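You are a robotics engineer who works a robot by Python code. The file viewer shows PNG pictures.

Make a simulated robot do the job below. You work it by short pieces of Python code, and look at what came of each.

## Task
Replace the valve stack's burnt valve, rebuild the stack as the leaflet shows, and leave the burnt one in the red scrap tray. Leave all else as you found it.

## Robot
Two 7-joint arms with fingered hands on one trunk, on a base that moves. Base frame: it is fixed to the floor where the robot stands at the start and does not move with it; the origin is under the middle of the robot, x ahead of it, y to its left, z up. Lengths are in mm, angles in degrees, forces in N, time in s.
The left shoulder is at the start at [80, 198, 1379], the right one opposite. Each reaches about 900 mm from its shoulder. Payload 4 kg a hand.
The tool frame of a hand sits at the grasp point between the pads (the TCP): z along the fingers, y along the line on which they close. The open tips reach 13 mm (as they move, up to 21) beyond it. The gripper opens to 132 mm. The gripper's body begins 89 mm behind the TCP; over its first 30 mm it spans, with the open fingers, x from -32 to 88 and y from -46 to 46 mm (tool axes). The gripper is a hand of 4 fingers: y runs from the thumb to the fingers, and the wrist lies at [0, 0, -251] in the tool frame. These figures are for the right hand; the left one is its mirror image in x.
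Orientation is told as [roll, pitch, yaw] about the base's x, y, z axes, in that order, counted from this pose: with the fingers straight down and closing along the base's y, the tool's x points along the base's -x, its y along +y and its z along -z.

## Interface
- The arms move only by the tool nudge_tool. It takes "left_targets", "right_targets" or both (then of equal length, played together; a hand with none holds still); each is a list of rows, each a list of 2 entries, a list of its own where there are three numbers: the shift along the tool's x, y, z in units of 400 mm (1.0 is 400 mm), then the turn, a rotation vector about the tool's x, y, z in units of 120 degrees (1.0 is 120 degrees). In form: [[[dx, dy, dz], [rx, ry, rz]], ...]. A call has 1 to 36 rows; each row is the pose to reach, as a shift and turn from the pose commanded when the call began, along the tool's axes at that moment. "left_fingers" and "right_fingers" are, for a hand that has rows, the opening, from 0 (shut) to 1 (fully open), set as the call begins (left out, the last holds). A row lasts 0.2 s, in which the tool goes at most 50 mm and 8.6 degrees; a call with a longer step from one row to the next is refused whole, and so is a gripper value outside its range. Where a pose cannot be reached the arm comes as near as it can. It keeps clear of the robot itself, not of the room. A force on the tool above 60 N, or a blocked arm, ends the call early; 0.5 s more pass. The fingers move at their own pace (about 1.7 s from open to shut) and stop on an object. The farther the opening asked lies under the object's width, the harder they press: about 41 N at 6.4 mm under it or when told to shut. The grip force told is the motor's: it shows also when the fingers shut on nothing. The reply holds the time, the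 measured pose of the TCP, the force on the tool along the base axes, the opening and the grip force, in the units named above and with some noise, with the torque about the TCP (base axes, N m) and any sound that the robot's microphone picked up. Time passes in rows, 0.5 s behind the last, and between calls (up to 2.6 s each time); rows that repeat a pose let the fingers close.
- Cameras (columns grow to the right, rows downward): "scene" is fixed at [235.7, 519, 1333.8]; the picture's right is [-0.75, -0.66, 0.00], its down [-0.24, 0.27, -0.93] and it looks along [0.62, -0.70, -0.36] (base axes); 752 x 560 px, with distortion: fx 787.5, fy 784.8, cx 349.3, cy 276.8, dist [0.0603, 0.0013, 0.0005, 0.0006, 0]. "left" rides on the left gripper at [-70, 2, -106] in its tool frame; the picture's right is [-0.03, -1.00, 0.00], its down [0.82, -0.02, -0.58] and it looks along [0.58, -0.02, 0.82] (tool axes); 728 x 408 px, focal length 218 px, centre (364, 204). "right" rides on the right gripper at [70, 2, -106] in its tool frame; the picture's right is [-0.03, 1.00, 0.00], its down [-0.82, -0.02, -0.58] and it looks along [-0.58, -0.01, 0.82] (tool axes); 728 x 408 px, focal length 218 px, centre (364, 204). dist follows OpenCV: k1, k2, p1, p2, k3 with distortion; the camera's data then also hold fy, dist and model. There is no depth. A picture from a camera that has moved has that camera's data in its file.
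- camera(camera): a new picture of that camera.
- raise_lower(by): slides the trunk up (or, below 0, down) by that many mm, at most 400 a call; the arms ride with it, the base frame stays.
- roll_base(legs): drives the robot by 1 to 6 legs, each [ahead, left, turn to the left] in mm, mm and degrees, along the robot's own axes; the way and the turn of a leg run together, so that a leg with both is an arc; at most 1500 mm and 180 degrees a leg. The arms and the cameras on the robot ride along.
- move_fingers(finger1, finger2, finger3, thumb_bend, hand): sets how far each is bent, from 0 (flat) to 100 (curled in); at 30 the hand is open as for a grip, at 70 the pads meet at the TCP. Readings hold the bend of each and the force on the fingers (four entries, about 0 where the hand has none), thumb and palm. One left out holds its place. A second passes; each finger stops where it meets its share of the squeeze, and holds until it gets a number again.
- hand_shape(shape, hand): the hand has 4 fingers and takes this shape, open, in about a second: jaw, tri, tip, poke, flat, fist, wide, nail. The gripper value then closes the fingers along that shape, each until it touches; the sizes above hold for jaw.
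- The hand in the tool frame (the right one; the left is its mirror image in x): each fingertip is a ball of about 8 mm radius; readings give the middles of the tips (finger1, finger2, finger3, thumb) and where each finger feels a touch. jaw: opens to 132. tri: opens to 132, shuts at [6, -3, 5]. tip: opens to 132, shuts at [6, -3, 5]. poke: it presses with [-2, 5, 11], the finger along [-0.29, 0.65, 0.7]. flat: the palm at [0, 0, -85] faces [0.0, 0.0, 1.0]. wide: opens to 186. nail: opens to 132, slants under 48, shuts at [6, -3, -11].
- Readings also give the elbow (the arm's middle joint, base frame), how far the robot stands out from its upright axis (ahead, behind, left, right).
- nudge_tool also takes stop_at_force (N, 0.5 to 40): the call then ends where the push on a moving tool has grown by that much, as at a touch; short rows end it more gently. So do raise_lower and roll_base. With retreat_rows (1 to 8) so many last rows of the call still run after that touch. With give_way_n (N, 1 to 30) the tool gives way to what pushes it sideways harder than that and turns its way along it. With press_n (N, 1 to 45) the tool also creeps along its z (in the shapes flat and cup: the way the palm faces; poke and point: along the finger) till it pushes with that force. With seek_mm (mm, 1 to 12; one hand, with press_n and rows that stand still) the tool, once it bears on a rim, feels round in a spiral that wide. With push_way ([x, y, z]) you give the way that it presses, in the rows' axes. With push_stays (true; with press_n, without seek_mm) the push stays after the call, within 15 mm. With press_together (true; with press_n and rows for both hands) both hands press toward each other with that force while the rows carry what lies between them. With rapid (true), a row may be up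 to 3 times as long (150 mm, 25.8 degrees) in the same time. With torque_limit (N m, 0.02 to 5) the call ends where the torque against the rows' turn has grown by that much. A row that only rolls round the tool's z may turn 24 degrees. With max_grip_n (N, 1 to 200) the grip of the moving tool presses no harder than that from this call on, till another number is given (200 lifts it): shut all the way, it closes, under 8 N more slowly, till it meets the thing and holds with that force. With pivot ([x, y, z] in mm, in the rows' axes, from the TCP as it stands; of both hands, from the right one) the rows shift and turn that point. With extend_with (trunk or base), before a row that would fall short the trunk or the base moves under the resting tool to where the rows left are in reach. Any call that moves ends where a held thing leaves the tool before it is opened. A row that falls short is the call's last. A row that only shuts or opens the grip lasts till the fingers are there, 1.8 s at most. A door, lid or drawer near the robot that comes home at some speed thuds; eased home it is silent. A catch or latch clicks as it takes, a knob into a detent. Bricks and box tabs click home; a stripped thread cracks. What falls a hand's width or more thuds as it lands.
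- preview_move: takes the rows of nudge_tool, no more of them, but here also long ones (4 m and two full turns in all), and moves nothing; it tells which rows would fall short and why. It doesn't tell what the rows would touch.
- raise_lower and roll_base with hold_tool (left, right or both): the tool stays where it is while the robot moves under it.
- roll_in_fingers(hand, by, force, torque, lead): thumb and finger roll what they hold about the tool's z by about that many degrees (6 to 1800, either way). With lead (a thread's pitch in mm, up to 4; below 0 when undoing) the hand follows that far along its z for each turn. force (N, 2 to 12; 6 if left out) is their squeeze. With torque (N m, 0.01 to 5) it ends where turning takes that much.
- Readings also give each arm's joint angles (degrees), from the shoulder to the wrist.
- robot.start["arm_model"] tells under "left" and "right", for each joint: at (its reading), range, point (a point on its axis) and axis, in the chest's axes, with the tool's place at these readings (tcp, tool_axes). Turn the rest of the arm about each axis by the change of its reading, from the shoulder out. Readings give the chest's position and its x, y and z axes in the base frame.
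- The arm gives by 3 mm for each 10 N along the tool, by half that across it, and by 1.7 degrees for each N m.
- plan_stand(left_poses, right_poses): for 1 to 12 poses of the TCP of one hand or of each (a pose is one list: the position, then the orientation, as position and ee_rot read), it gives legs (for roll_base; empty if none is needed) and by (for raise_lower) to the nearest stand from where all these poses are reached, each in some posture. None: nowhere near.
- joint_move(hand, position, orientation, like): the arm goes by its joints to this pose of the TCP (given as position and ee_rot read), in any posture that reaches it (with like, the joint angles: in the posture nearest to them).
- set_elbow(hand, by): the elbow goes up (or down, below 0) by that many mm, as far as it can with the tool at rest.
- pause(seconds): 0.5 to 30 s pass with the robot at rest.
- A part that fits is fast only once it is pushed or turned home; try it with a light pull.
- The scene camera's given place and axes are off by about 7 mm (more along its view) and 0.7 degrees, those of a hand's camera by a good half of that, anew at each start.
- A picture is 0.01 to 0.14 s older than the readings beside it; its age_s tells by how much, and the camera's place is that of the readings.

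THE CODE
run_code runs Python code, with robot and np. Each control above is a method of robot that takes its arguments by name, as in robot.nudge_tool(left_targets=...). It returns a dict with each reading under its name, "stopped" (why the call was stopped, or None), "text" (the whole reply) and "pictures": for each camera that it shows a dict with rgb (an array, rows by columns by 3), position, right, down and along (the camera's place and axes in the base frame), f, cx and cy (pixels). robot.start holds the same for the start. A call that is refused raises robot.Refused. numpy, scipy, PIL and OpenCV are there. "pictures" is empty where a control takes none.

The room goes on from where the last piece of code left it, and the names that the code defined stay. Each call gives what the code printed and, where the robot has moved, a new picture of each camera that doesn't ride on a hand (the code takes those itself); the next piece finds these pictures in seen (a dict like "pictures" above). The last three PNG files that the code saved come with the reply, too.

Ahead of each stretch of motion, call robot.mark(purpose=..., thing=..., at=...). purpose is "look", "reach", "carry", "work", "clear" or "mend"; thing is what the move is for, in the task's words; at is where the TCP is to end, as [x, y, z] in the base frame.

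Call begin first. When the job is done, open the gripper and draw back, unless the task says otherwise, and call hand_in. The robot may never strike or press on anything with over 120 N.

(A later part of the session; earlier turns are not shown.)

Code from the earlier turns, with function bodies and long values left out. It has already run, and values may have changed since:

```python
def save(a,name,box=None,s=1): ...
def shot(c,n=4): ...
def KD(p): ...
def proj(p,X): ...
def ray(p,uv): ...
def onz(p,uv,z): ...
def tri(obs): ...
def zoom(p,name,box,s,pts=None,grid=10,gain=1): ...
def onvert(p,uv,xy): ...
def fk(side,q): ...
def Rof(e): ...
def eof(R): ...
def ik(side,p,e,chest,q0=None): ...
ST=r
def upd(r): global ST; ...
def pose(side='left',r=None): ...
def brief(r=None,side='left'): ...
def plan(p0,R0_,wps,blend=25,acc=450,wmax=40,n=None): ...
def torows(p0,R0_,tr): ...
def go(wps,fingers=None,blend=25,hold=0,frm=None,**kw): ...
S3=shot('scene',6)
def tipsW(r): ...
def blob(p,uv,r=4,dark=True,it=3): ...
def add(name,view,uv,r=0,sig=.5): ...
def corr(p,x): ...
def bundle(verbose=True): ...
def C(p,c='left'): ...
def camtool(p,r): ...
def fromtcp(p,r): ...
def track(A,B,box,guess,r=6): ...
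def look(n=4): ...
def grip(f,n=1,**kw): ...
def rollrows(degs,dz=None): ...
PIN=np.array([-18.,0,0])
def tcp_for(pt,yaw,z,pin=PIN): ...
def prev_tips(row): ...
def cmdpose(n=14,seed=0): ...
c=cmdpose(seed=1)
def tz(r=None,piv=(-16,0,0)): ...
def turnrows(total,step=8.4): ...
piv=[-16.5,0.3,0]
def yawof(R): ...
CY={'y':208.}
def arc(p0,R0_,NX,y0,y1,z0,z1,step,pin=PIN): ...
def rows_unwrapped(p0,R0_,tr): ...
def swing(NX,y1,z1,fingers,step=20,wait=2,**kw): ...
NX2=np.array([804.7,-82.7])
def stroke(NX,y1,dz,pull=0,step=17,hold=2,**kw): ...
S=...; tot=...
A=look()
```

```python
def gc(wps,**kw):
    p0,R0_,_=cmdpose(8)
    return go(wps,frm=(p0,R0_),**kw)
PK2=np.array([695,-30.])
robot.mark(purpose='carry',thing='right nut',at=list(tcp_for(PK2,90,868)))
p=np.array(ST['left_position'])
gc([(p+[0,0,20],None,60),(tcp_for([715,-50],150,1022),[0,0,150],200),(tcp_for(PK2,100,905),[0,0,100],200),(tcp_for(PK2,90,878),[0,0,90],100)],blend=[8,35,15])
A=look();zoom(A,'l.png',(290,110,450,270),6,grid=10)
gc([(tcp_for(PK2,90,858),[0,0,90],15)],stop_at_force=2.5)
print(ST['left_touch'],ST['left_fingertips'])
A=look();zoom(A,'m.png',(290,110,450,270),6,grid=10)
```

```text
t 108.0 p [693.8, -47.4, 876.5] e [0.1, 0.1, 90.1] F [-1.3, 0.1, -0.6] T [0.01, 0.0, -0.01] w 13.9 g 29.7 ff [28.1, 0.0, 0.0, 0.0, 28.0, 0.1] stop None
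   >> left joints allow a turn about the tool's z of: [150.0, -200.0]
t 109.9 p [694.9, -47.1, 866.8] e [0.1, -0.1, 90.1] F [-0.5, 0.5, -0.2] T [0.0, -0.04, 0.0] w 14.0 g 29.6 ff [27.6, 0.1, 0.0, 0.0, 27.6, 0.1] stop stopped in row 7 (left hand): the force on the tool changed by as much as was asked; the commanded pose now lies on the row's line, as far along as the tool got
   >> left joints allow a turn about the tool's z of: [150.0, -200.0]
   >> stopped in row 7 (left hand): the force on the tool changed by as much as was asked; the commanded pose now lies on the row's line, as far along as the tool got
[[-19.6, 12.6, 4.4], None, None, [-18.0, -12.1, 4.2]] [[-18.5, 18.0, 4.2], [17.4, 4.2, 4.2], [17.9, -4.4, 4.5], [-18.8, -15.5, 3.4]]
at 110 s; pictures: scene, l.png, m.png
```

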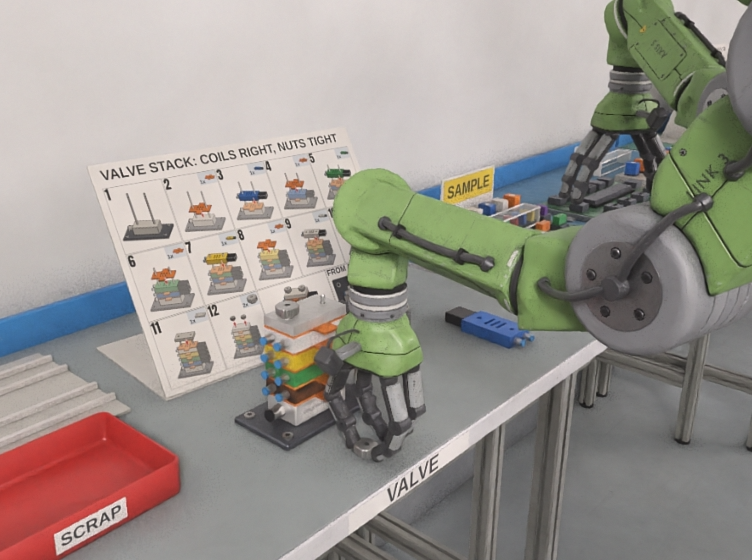

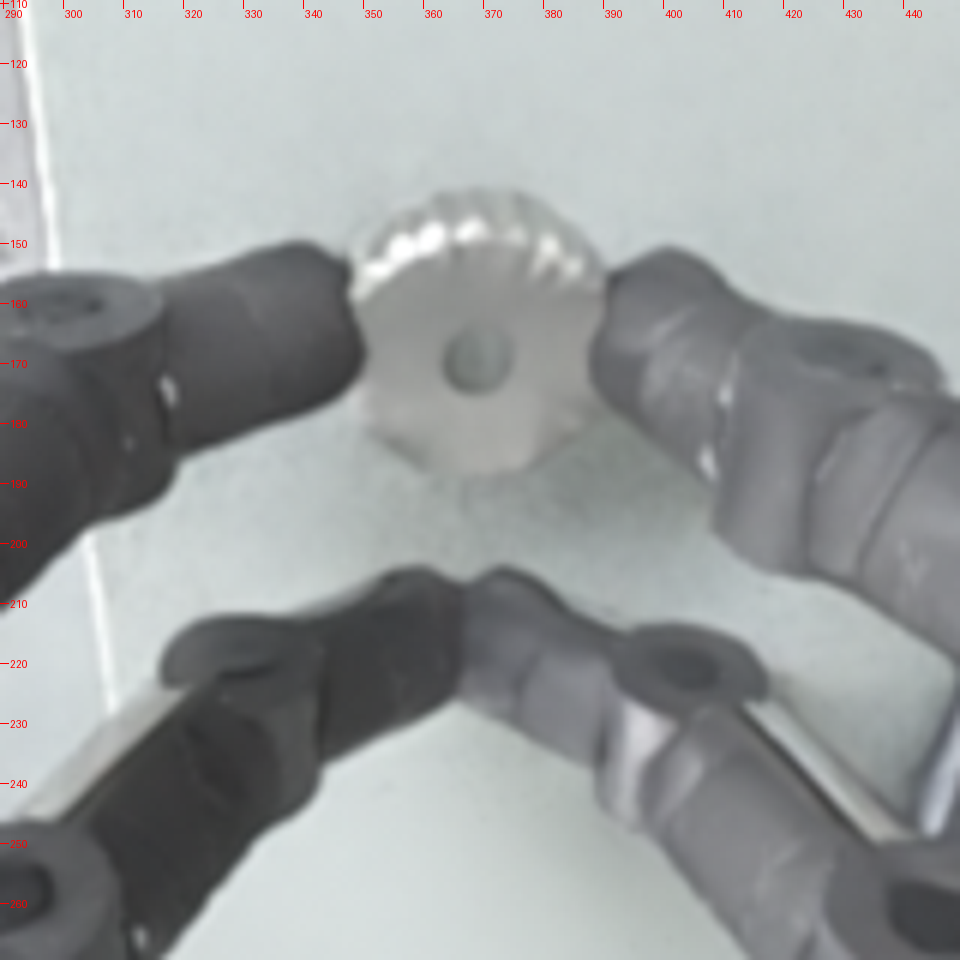

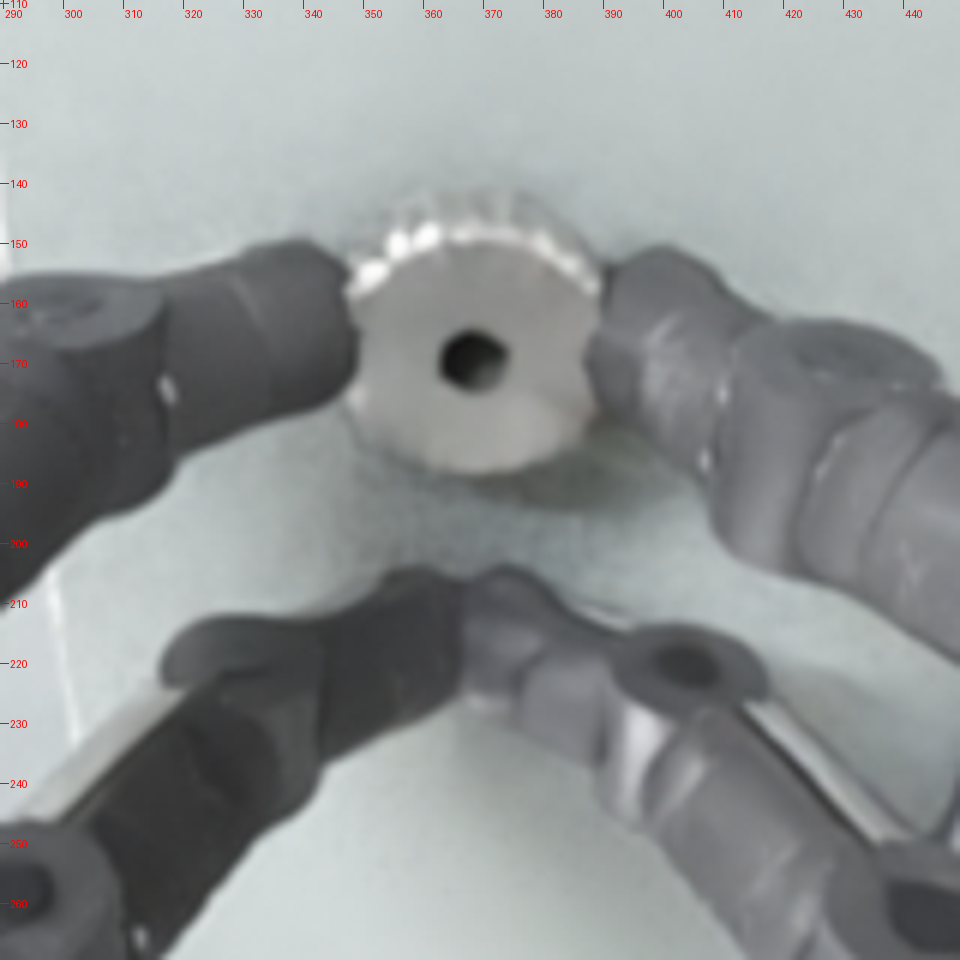

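```python
NUT2_rest=dict(st=ST,pic=A)
def gw(wps,fingers,wait=2,blend=25,**kw):
    p0,R0_,_=cmdpose(8)
    tr=[(p0,R0_)]*wait+plan(p0,R0_,wps,blend,wmax=42)
    r=upd(robot.nudge_tool(left_targets=rows_unwrapped(p0,R0_,tr),left_fingers=fingers,**kw));brief(r);return r
NX1=np.array([806.0,-26.8])
robot.mark(purpose='reach',thing='left nut',at=list(tcp_for(NX1,-31,998)))
p=np.array(ST['left_position'])
gw([(p+[0,0,25],None,80),(np.array([705,-40,1018]),[0,0,25],200),(tcp_for(NX1,-31,1018),[0,0,-31],150)],32/132,blend=[10,25])
CY['y']=-31
print(ST['left_joint angles'])
A=look();zoom(A,'l.png',(270,90,480,270),6,proj(A,np.r_[tipsW(ST),[[*NX1,997],[*NX2,988]]]),grid=10)
S=C(shot('scene',6),'scene');zoom(S,'b.png',(240,240,380,355),7)
```

```text
t 114.9 p [792.1, -16.6, 1017.5] e [-0.1, 0.2, -31.0] F [-0.3, -0.4, -1.1] T [-0.01, 0.03, 0.0] w 31.9 g 0.1 ff [0.0, 0.1, 0.1, 0.0, 0.1, 0.0] stop None
   >> left joints allow a turn about the tool's z of: [10.0, -360.0]
[-5.9, -27.5, 89.3, 42.2, 132.1, 131.3, -163.4]
at 115 s; pictures: scene, l.png, b.png
```

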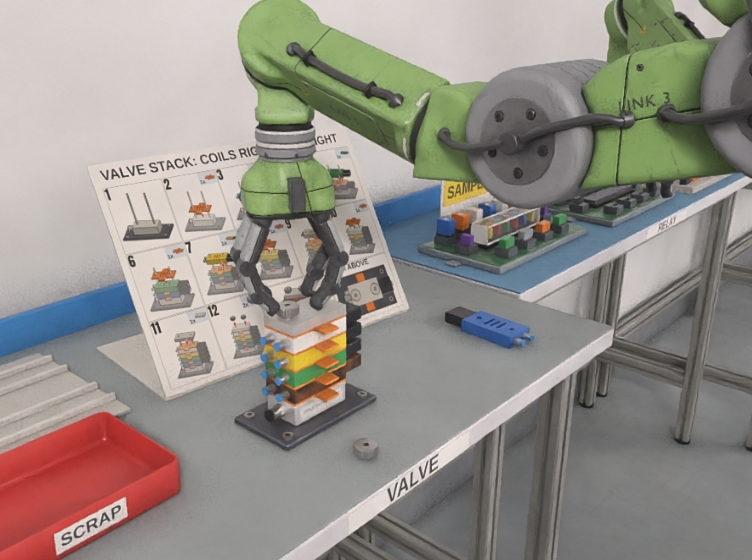

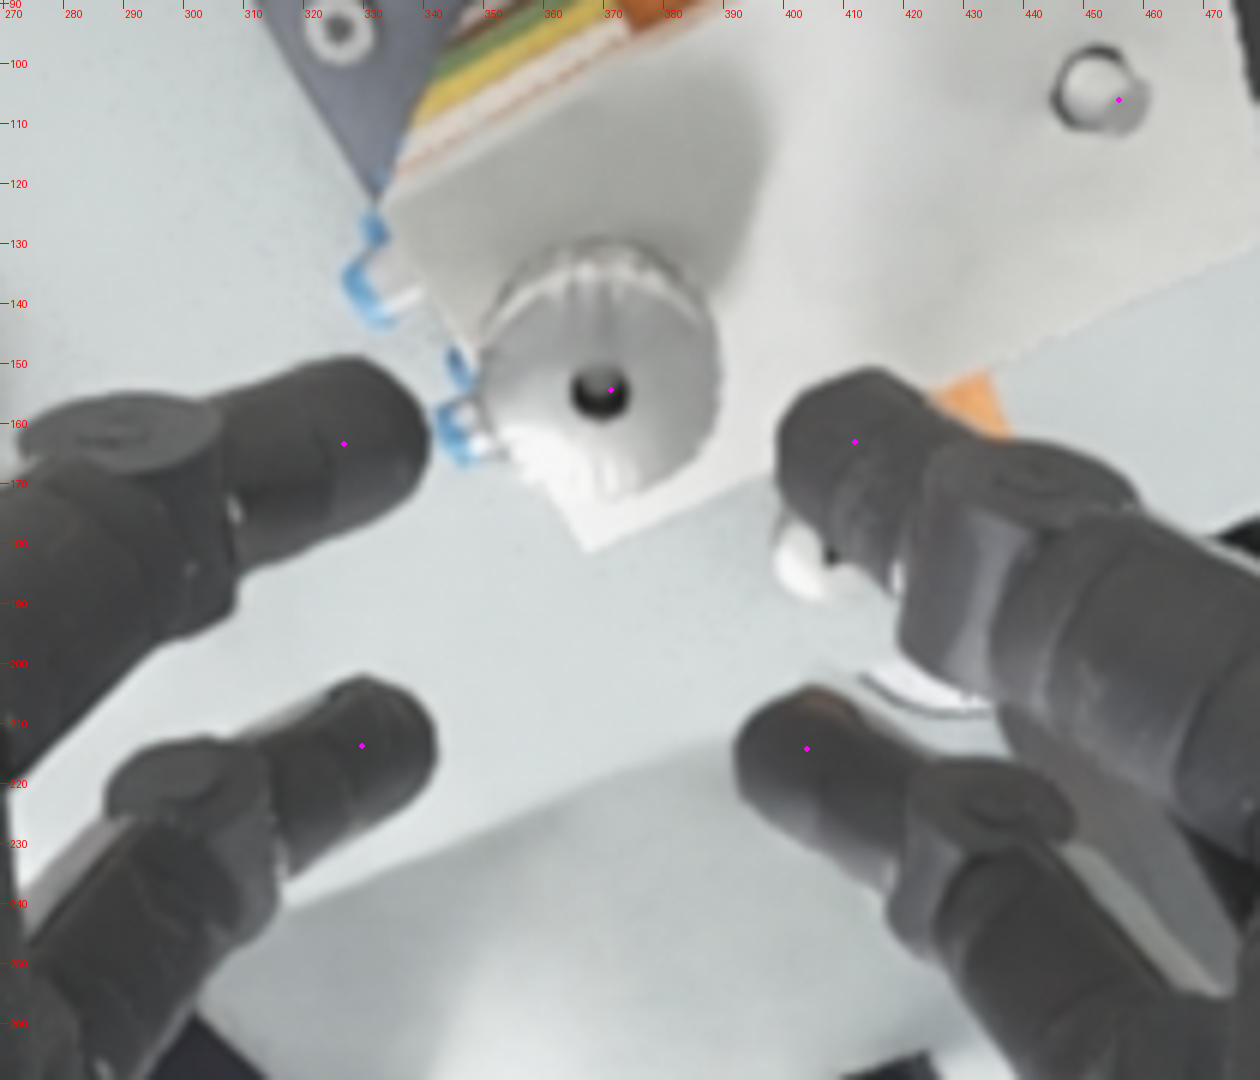

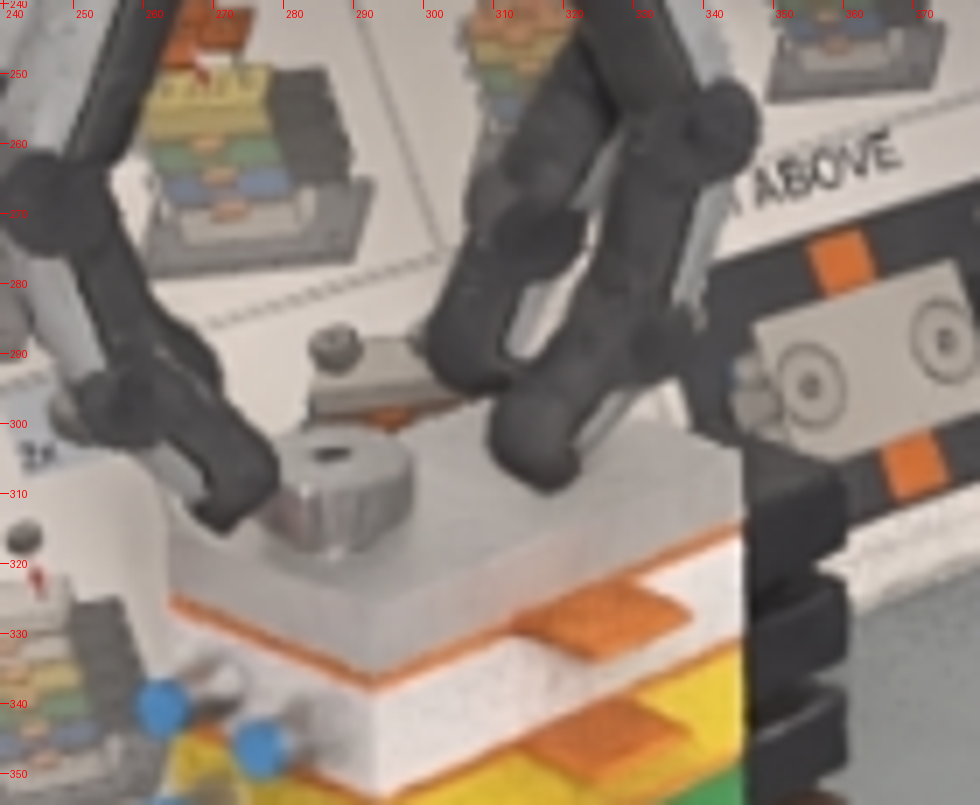

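```python
print(onz(A,(369.4,154.4),997))
NX1=np.array([806.2,-26.2])
gc([(tcp_for(NX1,-31,998),[0,0,-31],40)])
robot.mark(purpose='work',thing='left nut',at=list(tcp_for(NX1,318,999)))
p0,R0_,_=cmdpose(8)
tr=arc(p0,R0_,NX1,-31,318,998,999,17)
print(robot.preview_move(left_targets=rows_unwrapped(p0,R0_,tr))['text'])
```

```text
[806.7 -25.8 997. ]
t 116.6 p [791.9, -16.2, 997.9] e [0.1, 0.2, -30.8] F [-0.1, 0.0, 0.3] T [-0.01, 0.02, -0.01] w 31.9 g 0.1 ff [0.1, 0.0, 0.0, 0.0, 0.1, 0.1] stop None
   >> left joints allow a turn about the tool's z of: [10.0, -360.0]
every row is in reach
left fingertips at the last pose, as now bent (base frame): [[822.0, -8.0, 994.0], [795.0, 16.0, 994.0], [763.0, -20.0, 993.0], [791.0, -45.0, 994.0]]
at 117 s; pictures: scene
```

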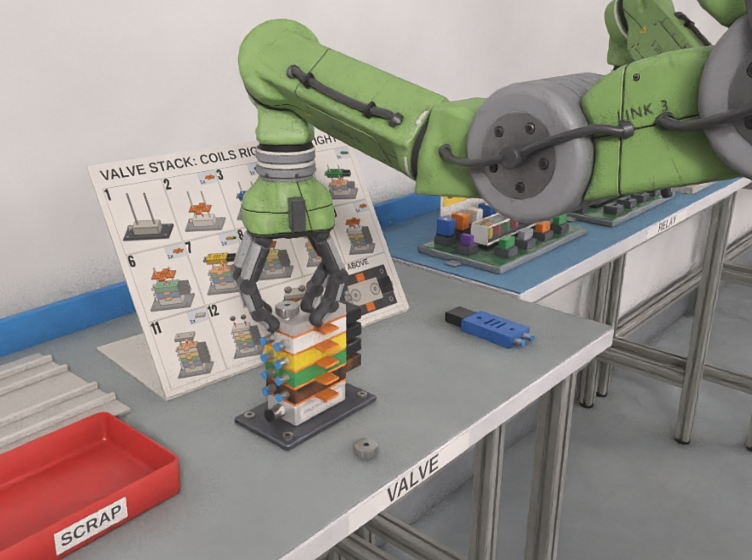

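```python
grip(0,1,max_grip_n=30);print('tz',tz(piv=PIN),ST['left_touch'])
c=np.array([t for t in ST['left_touch'] if t is not None]).mean(0);piv=[c[0],c[1],0]
for k in range(4):
    upd(robot.nudge_tool(left_targets=rollrows([-.7,-1.4,-2.1,-3,-4,-5]),pivot=piv,torque_limit=0.1));brief();print('tz',tz(piv=piv))
    if not ST['stopped']: break
```

```text
t 117.7 p [791.7, -16.6, 998.7] e [0.1, 0.2, -30.8] F [0.0, -0.7, 0.5] T [0.0, 0.02, -0.04] w 17.0 g 0.1 ff [0.1, 0.1, 0.0, 0.0, 0.2, 0.1] stop None
   >> left joints allow a turn about the tool's z of: [10.0, -360.0]
[[-18.0, 19.1, 4.8], [17.9, 10.9, 5.8], [17.9, -8.0, 6.7], [-18.5, -21.1, 4.6]]
Traceback (most recent call last):
  File "code34", line 2, in <module>
    grip(0,1,max_grip_n=30);print('tz',tz(piv=PIN),ST['left_touch'])
                                                   ~~^^^^^^^^^^^^^^
KeyError: 'left_touch'
at 118 s; pictures: scene
```

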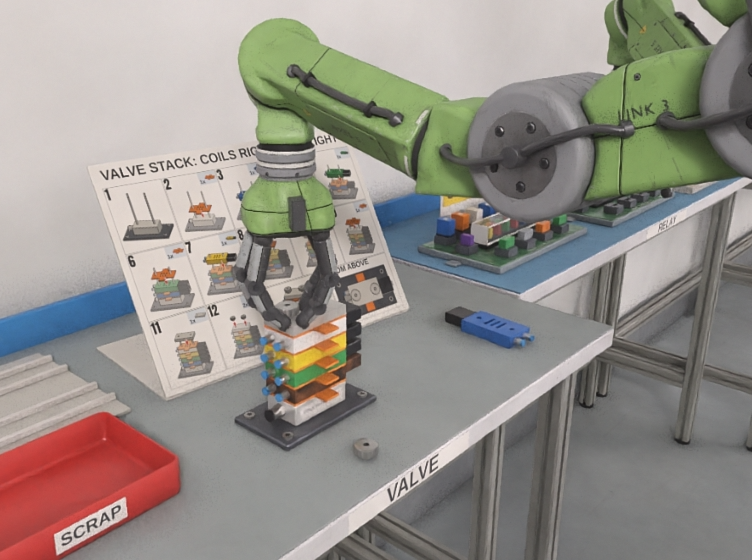

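```python
upd(robot.pause(seconds=0.5));brief();print('tz',tz(piv=PIN),ST.get('left_touch'))
c=np.array([t for t in ST['left_touch'] if t is not None]).mean(0);piv=[c[0],c[1],0]
for k in range(4):
    upd(robot.nudge_tool(left_targets=rollrows([-.7,-1.4,-2.1,-3,-4,-5]),pivot=piv,torque_limit=0.1));brief();print('tz',tz(piv=piv))
    if not ST['stopped']: break
```

```text
t 118.2 p [791.7, -16.6, 998.2] e [0.1, 0.2, -30.9] F [0.4, 0.2, -1.3] T [0.02, 0.02, -0.03] w 13.5 g 30.1 ff [14.8, 0.0, 0.0, 0.0, 15.0, 0.0] stop None
tz -0.03678648932955665 [[-18.5, 12.3, 4.3], None, None, [-18.9, -14.5, 5.0]]
t 119.8 p [789.9, -18.4, 997.7] e [-0.3, -0.1, -26.1] F [-1.2, 2.0, 0.1] T [0.04, 0.04, -0.03] w 13.7 g 29.5 ff [28.7, 0.0, 0.0, 0.1, 27.4, 0.0] stop None
   >> left joints allow a turn about the tool's z of: [20.0, -350.0]
tz -0.051560714438476304
at 120 s; pictures: scene
```

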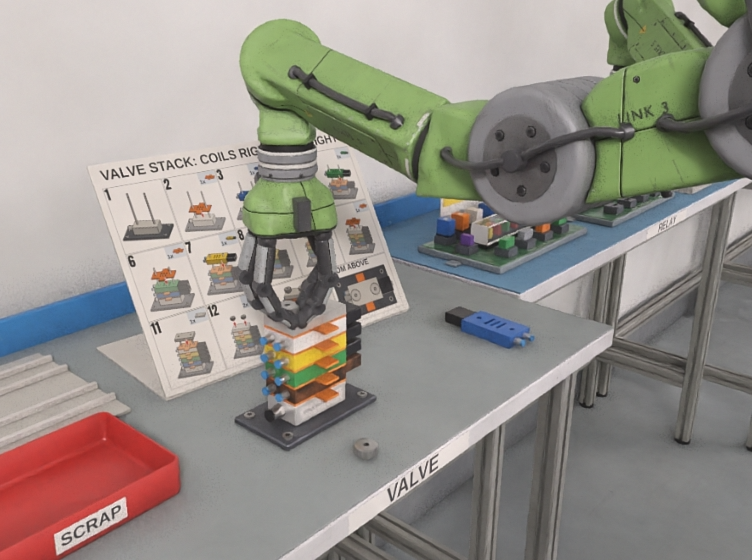

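```python
def stroke(NX,y1,dz,pull=0,step=17,hold=3,wait=6,**kw):
    p0,R0_,_=cmdpose(8)
    y0=yawof(R0_);y0+=360*round((CY['y']-y0)/360)
    tr=[(p0,R0_)]*wait+arc(p0,R0_,NX,y0,y1,p0[2],p0[2]+dz,step)
    if pull:
        p,R=tr[-1];tr+=[(p+[0,0,pull],R)]*hold
    r=upd(robot.nudge_tool(left_targets=rows_unwrapped(p0,R0_,tr),left_fingers=0,rapid=step>8.5,**kw));CY['y']=y1;brief(r)
    print('cmd z',tr[-1][0][2],'tz',round(tz(piv=PIN),3),r.get('left_touch'),r.get('left_mean force'));return r
CY['y']=-26
stroke(NX1,316,1.0,wait=0);tot=347
for k in range(3):
    swing(NX1,-31,998+tot/360,30/132)
    S=shot('scene',3);print('scene hole',blob(S,(286.9,304.5-tot/360*.85),3))
    r=stroke(NX1,316,1.0,pull=3 if k==2 else 0);tot+=347
    if r['stopped']: break
print(tot,blob(S3,(286.9,304.5),3))
A=look();zoom(A,'l.png',(290,110,450,270),6,grid=10)
```

```text
t 124.5 p [793.6, -13.1, 998.3] e [0.0, 0.2, -43.8] F [0.8, 0.1, 0.3] T [0.01, 0.01, -0.01] w 14.0 g 30.2 ff [29.1, 0.1, 0.1, 0.0, 28.4, 0.0] stop None
   >> left joints allow a turn about the tool's z of: [360.0, -10.0]
cmd z 999.2769924819843 tz -0.021 [[-17.3, 11.5, 4.4], None, None, [-19.1, -13.4, 4.7]] None
t 130.0 p [790.3, -16.7, 998.2] e [-0.2, 0.3, -31.2] F [-0.1, -0.7, 0.2] T [0.01, 0.0, 0.0] w 30.3 g 0.1 ff [0.0, 0.0, 0.0, 0.0, 0.2, 0.0] stop None
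   >> left joints allow a turn about the tool's z of: [10.0, -360.0]
scene hole (np.float64(286.64), np.float64(303.82))
t 136.2 p [791.2, -13.8, 998.7] e [0.1, 0.2, -44.1] F [-0.6, -0.1, -0.4] T [0.06, 0.01, -0.02] w 14.9 g 29.7 ff [27.6, 0.0, 0.0, 0.0, 27.9, 0.0] stop None
   >> left joints allow a turn about the tool's z of: [360.0, -10.0]
cmd z 999.6157530745303 tz -0.011 [[-18.2, 13.3, 4.0], None, None, [-18.3, -12.0, 3.8]] None
t 141.6 p [792.1, -17.4, 1000.6] e [-0.1, 0.1, -31.2] F [0.1, -0.9, -0.4] T [-0.01, -0.01, -0.02] w 30.4 g 0.1 ff [0.0, 0.0, 0.0, 0.1, 0.0, 0.1] stop None
   >> left joints allow a turn about the tool's z of: [10.0, -360.0]
scene hole (np.float64(286.83), np.float64(303.08))
t 148.4 p [792.6, -13.3, 999.3] e [0.2, -0.1, -43.9] F [0.0, 1.1, 0.6] T [0.03, 0.04, -0.01] w 13.8 g 29.9 ff [28.5, 0.0, 0.0, 0.0, 28.2, 0.1] stop None
   >> left joints allow a turn about the tool's z of: [360.0, -10.0]
cmd z 1000.8475156141592 tz -0.024 [[-17.2, 12.8, 5.1], None, None, [-19.1, -11.8, 3.9]] None
t 154.4 p [791.0, -16.4, 1001.4] e [0.1, 0.1, -30.9] F [0.3, -0.7, 0.2] T [0.02, 0.0, -0.03] w 30.7 g 0.1 ff [0.0, 0.1, 0.0, 0.0, 0.0, 0.0] stop None
   >> left joints allow a turn about the tool's z of: [10.0, -360.0]
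scene hole (np.float64(286.9), np.float64(302.28))
t 161.0 p [793.6, -14.0, 1001.3] e [0.1, 0.5, -43.9] F [-1.2, 1.2, -5.8] T [0.12, 0.09, 0.0] w 14.1 g 29.5 ff [27.2, 0.1, 0.0, 0.0, 26.8, 0.0] stop None
   >> left joints allow a turn about the tool's z of: [360.0, -10.0]
cmd z 1004.8300985986131 tz -0.001 [[-19.7, 13.0, 3.5], None, None, [-17.7, -11.6, 3.8]] [-1.91, 1.72, -5.65]
1388 (np.float64(286.88), np.float64(304.38))
at 161 s; pictures: scene, l.png
```

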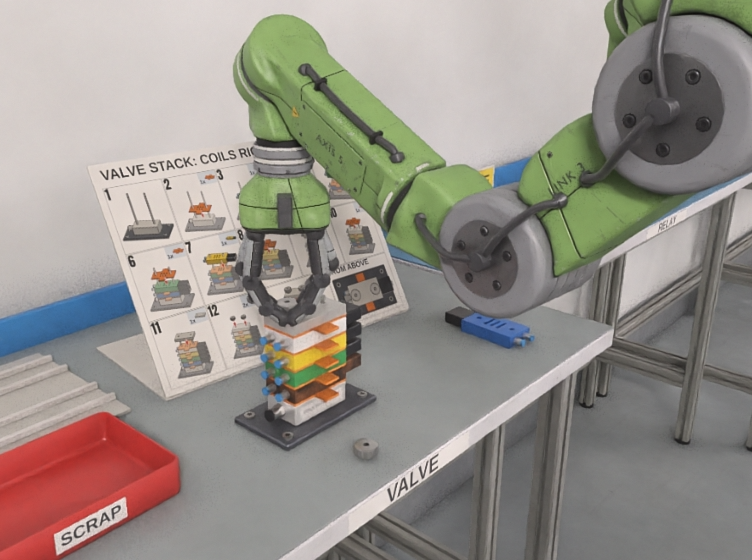

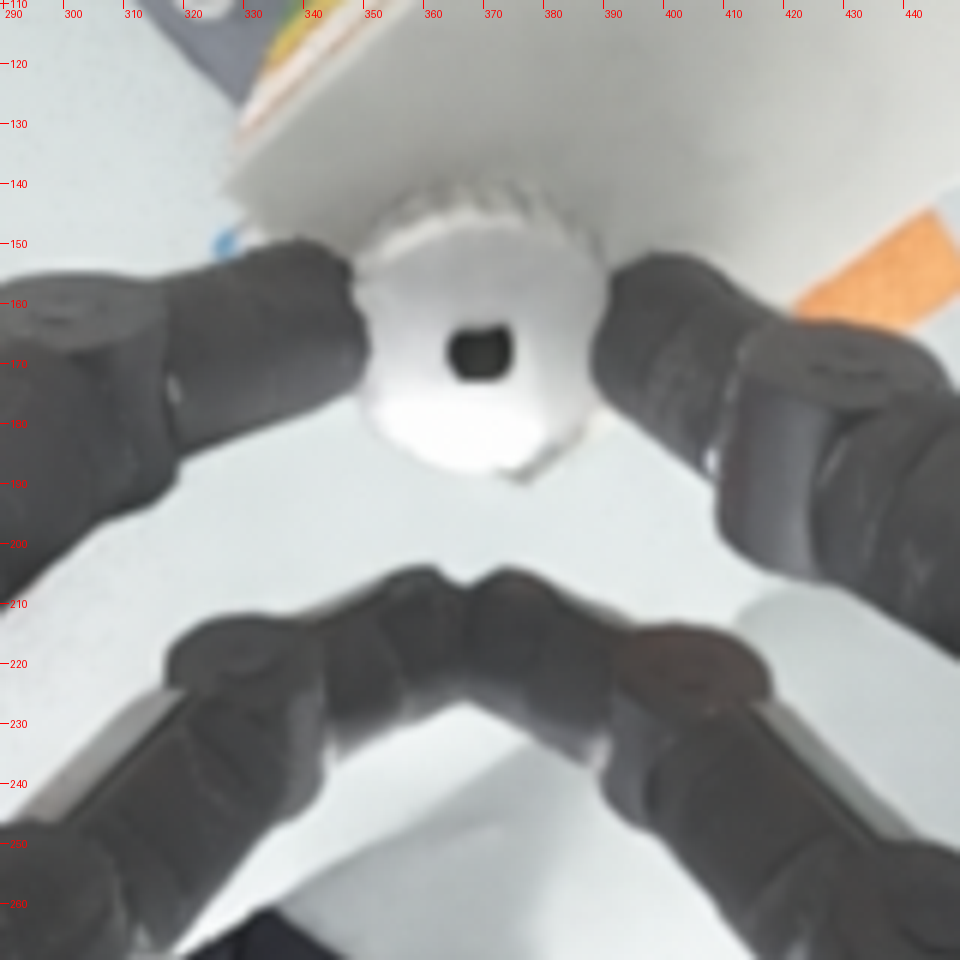

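```python
for y0,y1 in [(-31,316),(-10,170)]:
    swing(NX1,y0,997.7+tot/380,30/132)
    S=shot('scene',3);print('scene hole',blob(S,(286.9,304.5-tot/360*.78),3))
    r=stroke(NX1,y1,(y1-y0)/380,pull=3.5);tot+=y1-y0
    f=r.get('left_mean force') or r['left_contact_force']
    if f[2]>-1.0 or r['stopped']: break
print(tot)
A=look();zoom(A,'l.png',(290,110,450,270),6,grid=10)
```

```text
t 167.9 p [790.8, -16.6, 1000.5] e [0.1, 0.0, -31.3] F [-0.2, -0.2, 0.8] T [0.02, 0.02, -0.04] w 30.7 g 0.2 ff [0.1, 0.0, 0.0, 0.1, 0.0, 0.0] stop None
   >> left joints allow a turn about the tool's z of: [10.0, -360.0]
scene hole (np.float64(286.91), np.float64(301.06))
t 174.6 p [793.5, -14.0, 1005.5] e [0.3, 0.3, -44.1] F [-0.7, 0.0, -0.6] T [0.0, -0.01, -0.04] w 13.4 g 29.9 ff [27.4, 0.0, 0.0, 0.1, 27.4, 0.0] stop None
   >> left joints allow a turn about the tool's z of: [360.0, -10.0]
cmd z 1005.8185194556409 tz -0.031 [[-18.1, 13.2, 3.7], None, None, [-19.7, -12.1, 3.4]] [0.27, -0.05, -0.17]
1735
at 175 s; pictures: scene, l.png
```

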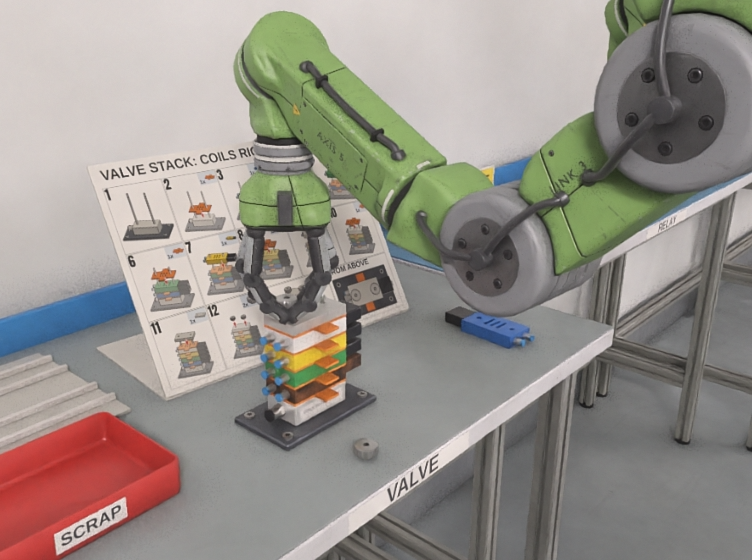

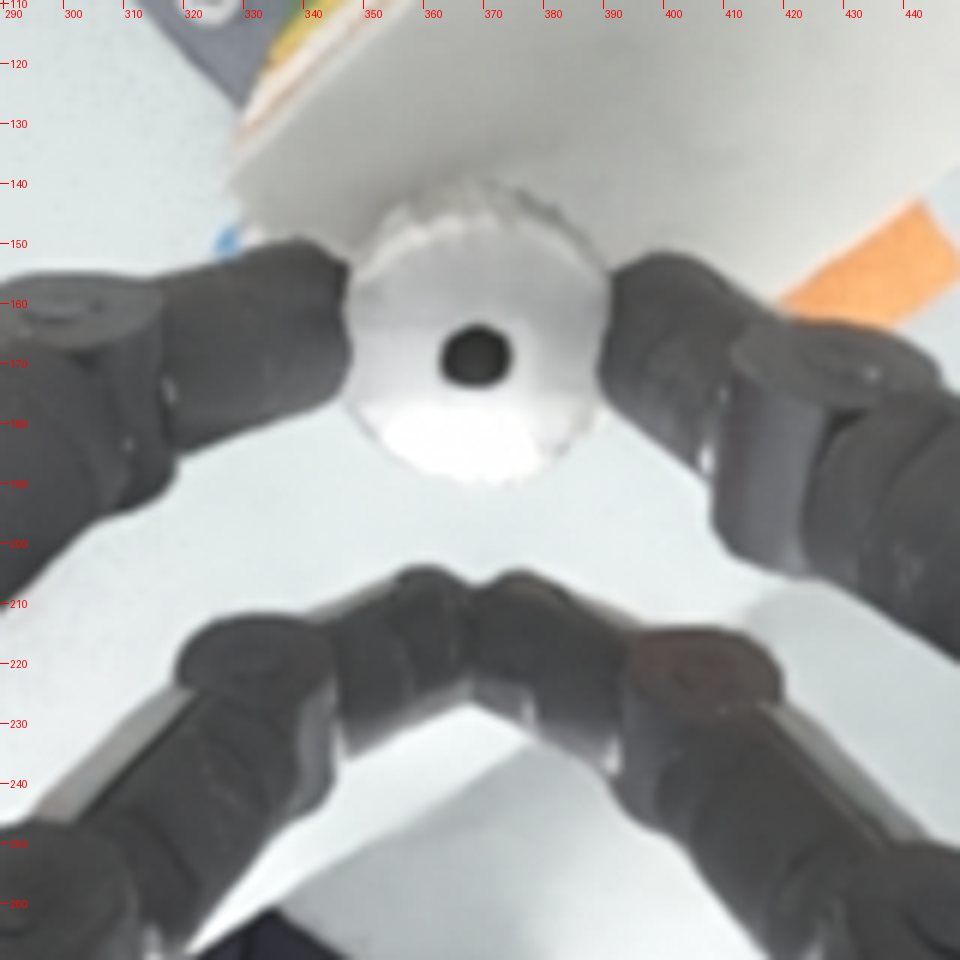

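```python
PK1=np.array([685,-100.])
robot.mark(purpose='carry',thing='left nut',at=list(tcp_for(PK1,180,867)))
p=np.array(ST['left_position'])
gw([(p+[0,0,16],None,60),(tcp_for([705,-70],255,1015),[0,0,255],200),(tcp_for(PK1,190,900),[0,0,190],200),(tcp_for(PK1,180,874),[0,0,180],100)],0,wait=0,blend=[6,30,15])
gc([(tcp_for(PK1,180,860),[0,0,180],15)],stop_at_force=2.5)
A=look();zoom(A,'m.png',(290,110,450,270),6,grid=10);NUT1_rest=dict(st=ST,pic=A)
S=C(shot('scene',6),'scene');zoom(S,'b.png',(240,270,380,400),7)
```

```text
t 178.8 p [703.1, -100.9, 875.5] e [-0.1, -0.3, -179.9] F [0.9, -0.6, 0.1] T [-0.03, -0.04, 0.02] w 13.4 g 29.7 ff [27.2, 0.0, 0.1, 0.0, 27.3, 0.1] stop None
   >> left joints allow a turn about the tool's z of: [250.0, -100.0]
t 180.4 p [703.5, -99.8, 864.0] e [-0.1, -0.1, -179.6] F [0.5, 1.3, -0.7] T [0.01, -0.03, -0.01] w 13.4 g 29.6 ff [27.8, 0.0, 0.1, 0.1, 27.7, 0.0] stop stopped in row 5 (left hand): the force on the tool changed by as much as was asked; the commanded pose now lies on the row's line, as far along as the tool got
   >> left joints allow a turn about the tool's z of: [250.0, -100.0]
   >> stopped in row 5 (left hand): the force on the tool changed by as much as was asked; the commanded pose now lies on the row's line, as far along as the tool got
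at 180 s; pictures: scene, m.png, b.png
```

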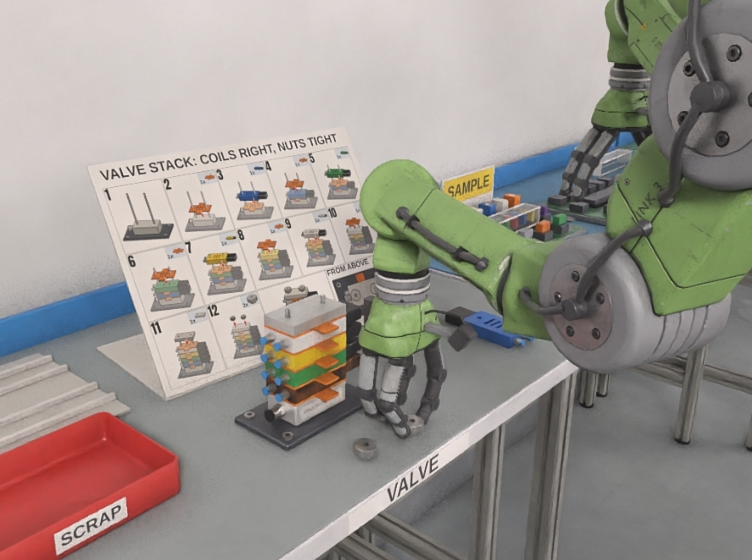

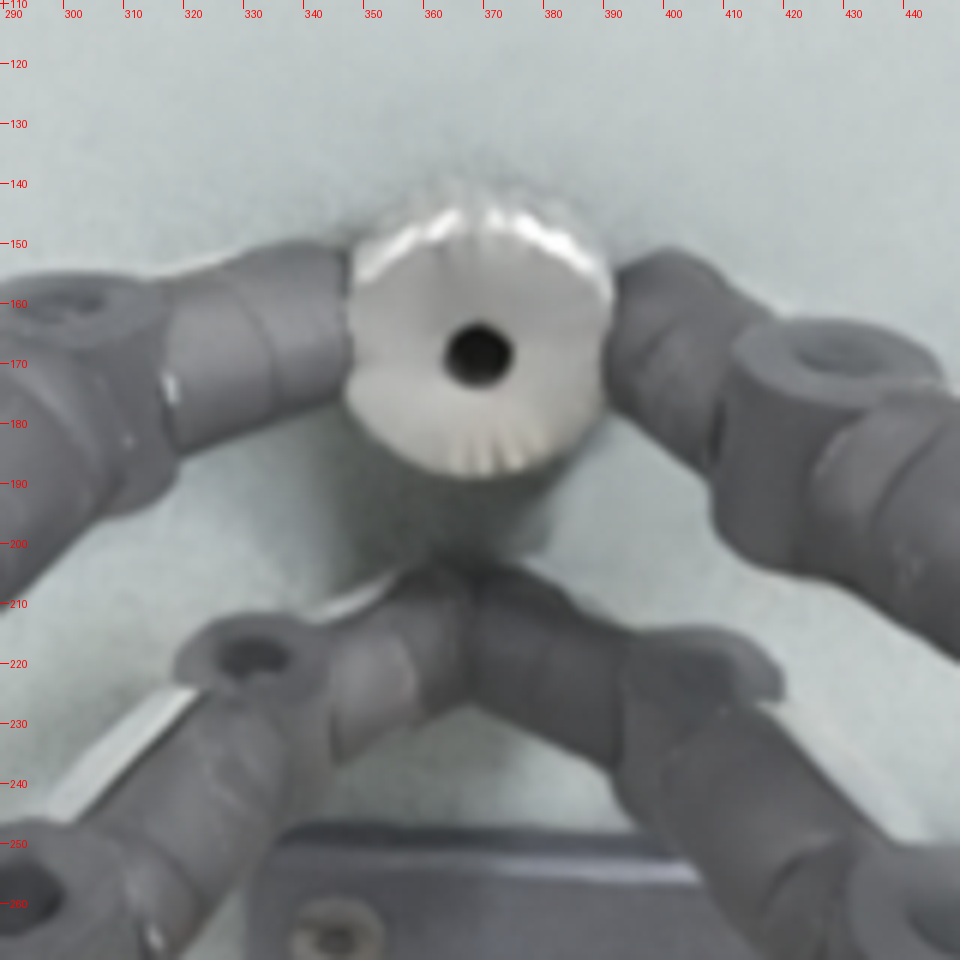

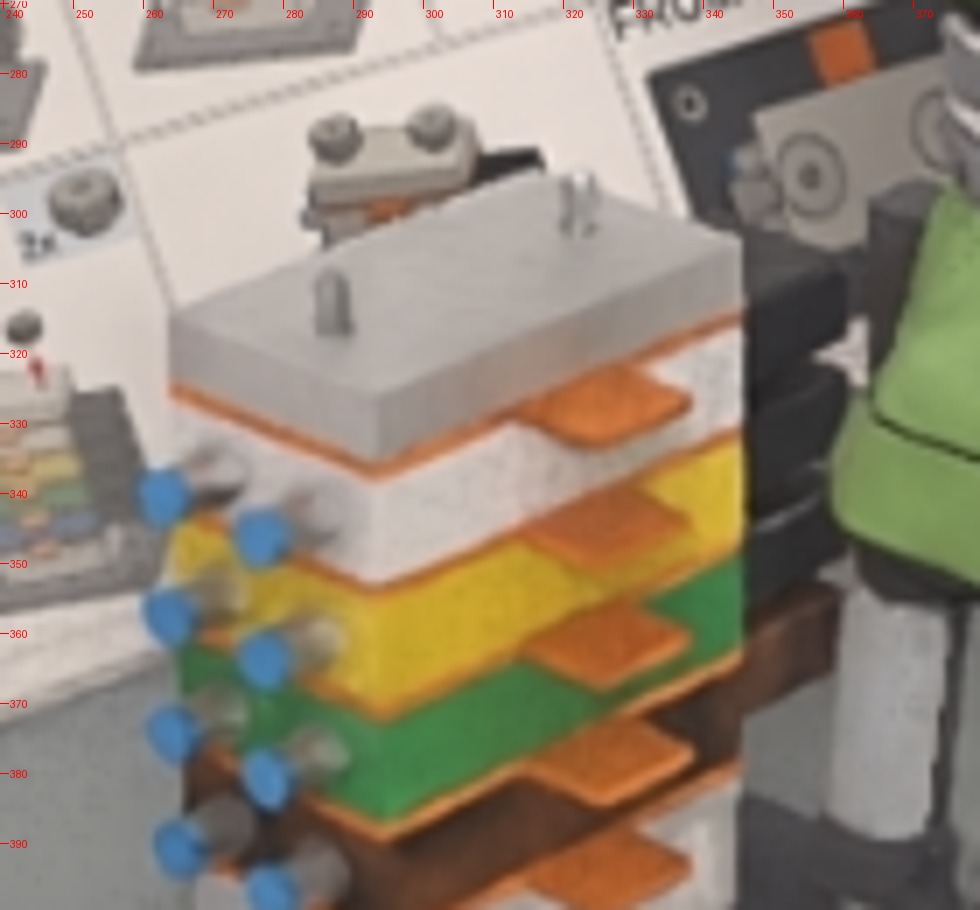

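```python
SC=(NX1+NX2)/2;YAW=88.5;print(SC,np.degrees(np.arctan2(*(NX1-NX2)[::-1])))
robot.mark(purpose='reach',thing='end plate',at=[SC[0],SC[1],984])
p=np.array(ST['left_position'])
gw([(p+[0,0,25],None,80),(np.array([715,-85,1020]),[0,0,130],200),([SC[0],SC[1],1020],[0,0,YAW],150)],34/132,wait=3,blend=[10,25])
upd(robot.hand_shape(shape='jaw',hand='left'));brief()
A=look(6);zoom(A,'l.png',(290,110,450,270),7,proj(A,[[*NX1,992],[*NX2,992]]),grid=10);COV0=A
```

```text
[805.5 -54.5] 88.47923033885624
t 185.1 p [805.5, -53.7, 1019.9] e [0.1, 0.1, 88.3] F [0.8, -0.6, -0.1] T [0.01, 0.0, 0.02] w 34.6 g 0.0 ff [0.0, 0.0, 0.0, 0.0, 0.1, 0.0] stop None
   >> left joints allow a turn about the tool's z of: [130.0, -230.0]
t 186.0 p [805.1, -53.9, 1020.0] e [0.1, 0.2, 88.3] F [0.4, 0.5, -0.5] T [-0.02, 0.01, -0.01] w 126.9 g 0.1 ff [0.1, 0.0, 0.0, 0.0, 0.1, 0.0] stop None
at 186 s; pictures: scene, l.png
```

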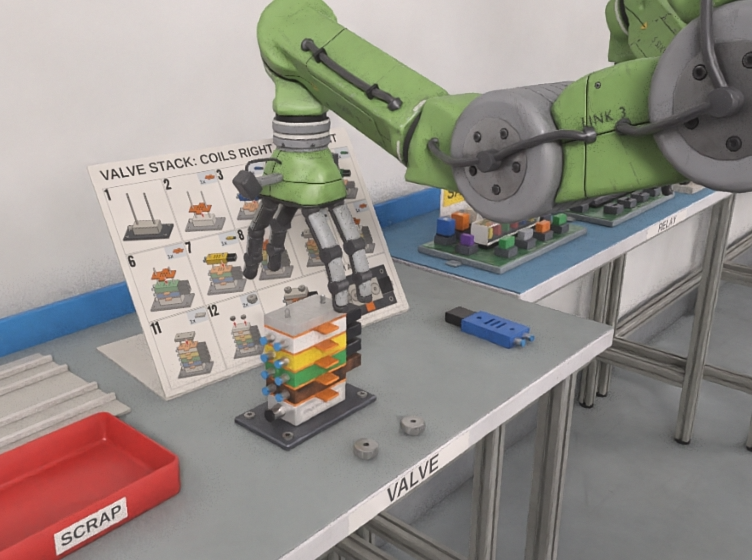

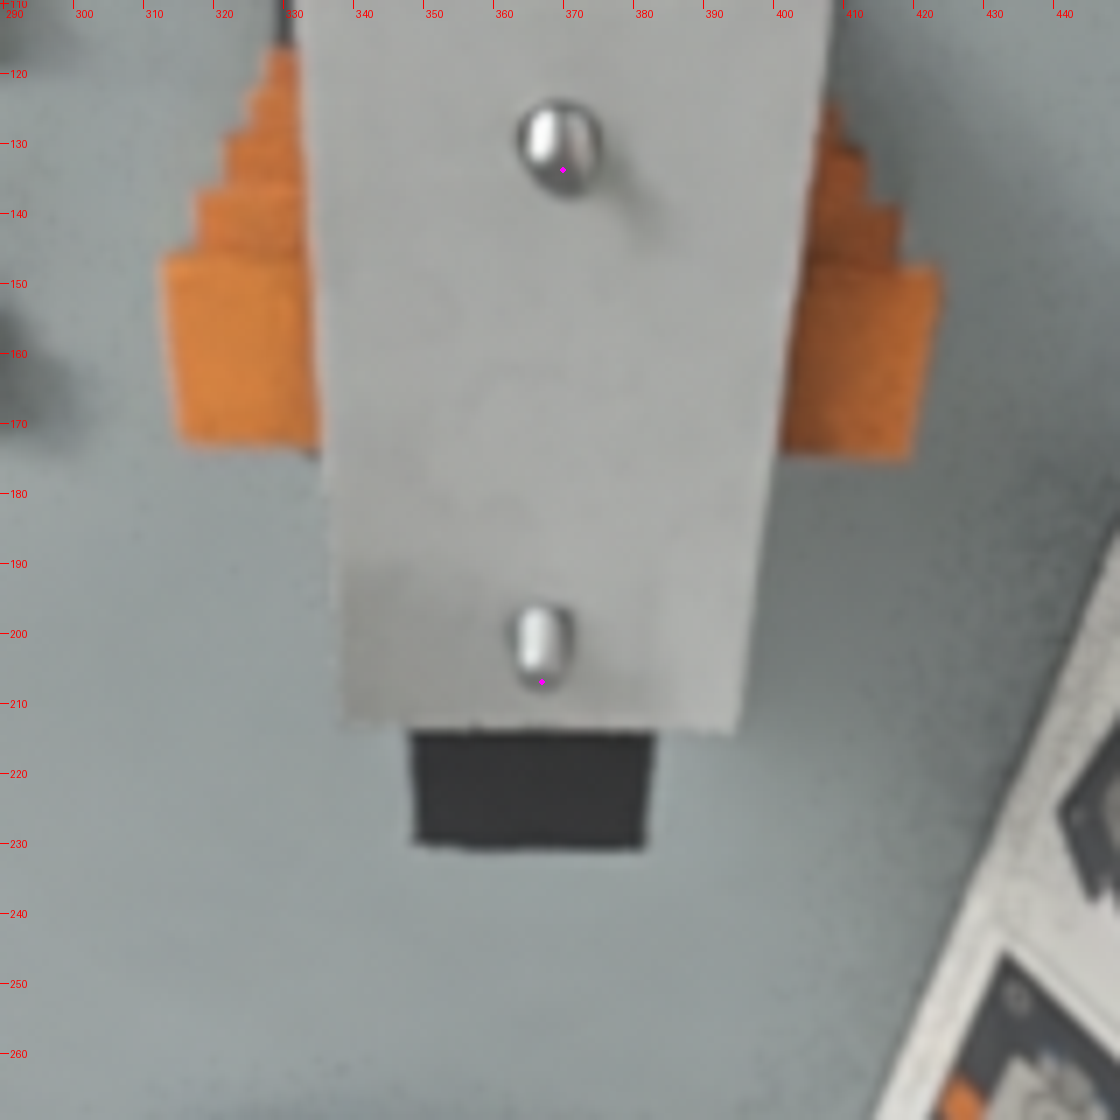

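```python
for uv in [(312.5,146.3),(315.5,173),(424,148.3),(419.5,175.3)]: print('tab',onz(A,uv,971))
for uv in [(338.3,213),(395,214.3),(332,115),(408,115),(369.5,130),(363.3,130),(375.7,130),(366.7,200.5)]: print('cov',onz(A,uv,983.3))
robot.mark(purpose='reach',thing='end plate',at=[SC[0],SC[1],984])
gc([([SC[0],SC[1],984.5],[0,0,YAW],40)],fingers=60/132,hold=1)
print(ST['left_fingertips'])
grip(0,2,max_grip_n=20);print(ST.get('left_touch'))
A=look(6);zoom(A,'l.png',(280,80,460,270),6,proj(A,[[*NX1,992],[*NX2,992]]),grid=10)
```

```text
tab [763.9 -42.2 971. ]
tab [763.3 -64.4 971. ]
tab [847.2 -43.7 971. ]
tab [847.1 -66.3 971. ]
cov [780.7 -95.5 983.3]
cov [828.5 -96.7 983.3]
cov [782.2 -17.1 983.3]
cov [830.2 -17.1 983.3]
cov [806.1 -26.5 983.3]
cov [802.  -26.5 983.3]
cov [810.1 -26.5 983.3]
cov [804.5 -82.7 983.3]
t 187.7 p [804.9, -55.4, 983.7] e [0.1, 0.2, 88.3] F [-0.1, -0.1, -0.7] T [0.0, -0.01, -0.02] w 60.3 g 0.0 ff [0.0, 0.1, 0.0, 0.0, 0.0, 0.1] stop None
   >> left joints allow a turn about the tool's z of: [140.0, -230.0]
[[-18.5, 35.1, 4.9], [17.4, 35.6, 5.2], [17.9, -35.5, 5.2], [-17.9, -40.1, 5.5]]
t 189.2 p [804.9, -55.4, 983.3] e [0.1, 0.2, 88.3] F [0.5, 0.3, -0.3] T [-0.04, -0.02, 0.04] w 42.3 g 19.8 ff [17.8, 17.5, 17.6, 0.0, 17.7, 0.0] stop None
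   >> left joints allow a turn about the tool's z of: [140.0, -230.0]
[[-17.7, 28.7, 5.1], [17.8, 27.2, 5.1], [18.0, -29.6, 4.4], [-18.2, -29.6, 4.7]]
[[-18.2, 23.5, 5.2], [18.0, 24.2, 5.1], [18.0, -23.9, 5.3], [-17.8, -24.7, 4.7]]
at 189 s; pictures: scene, l.png
```

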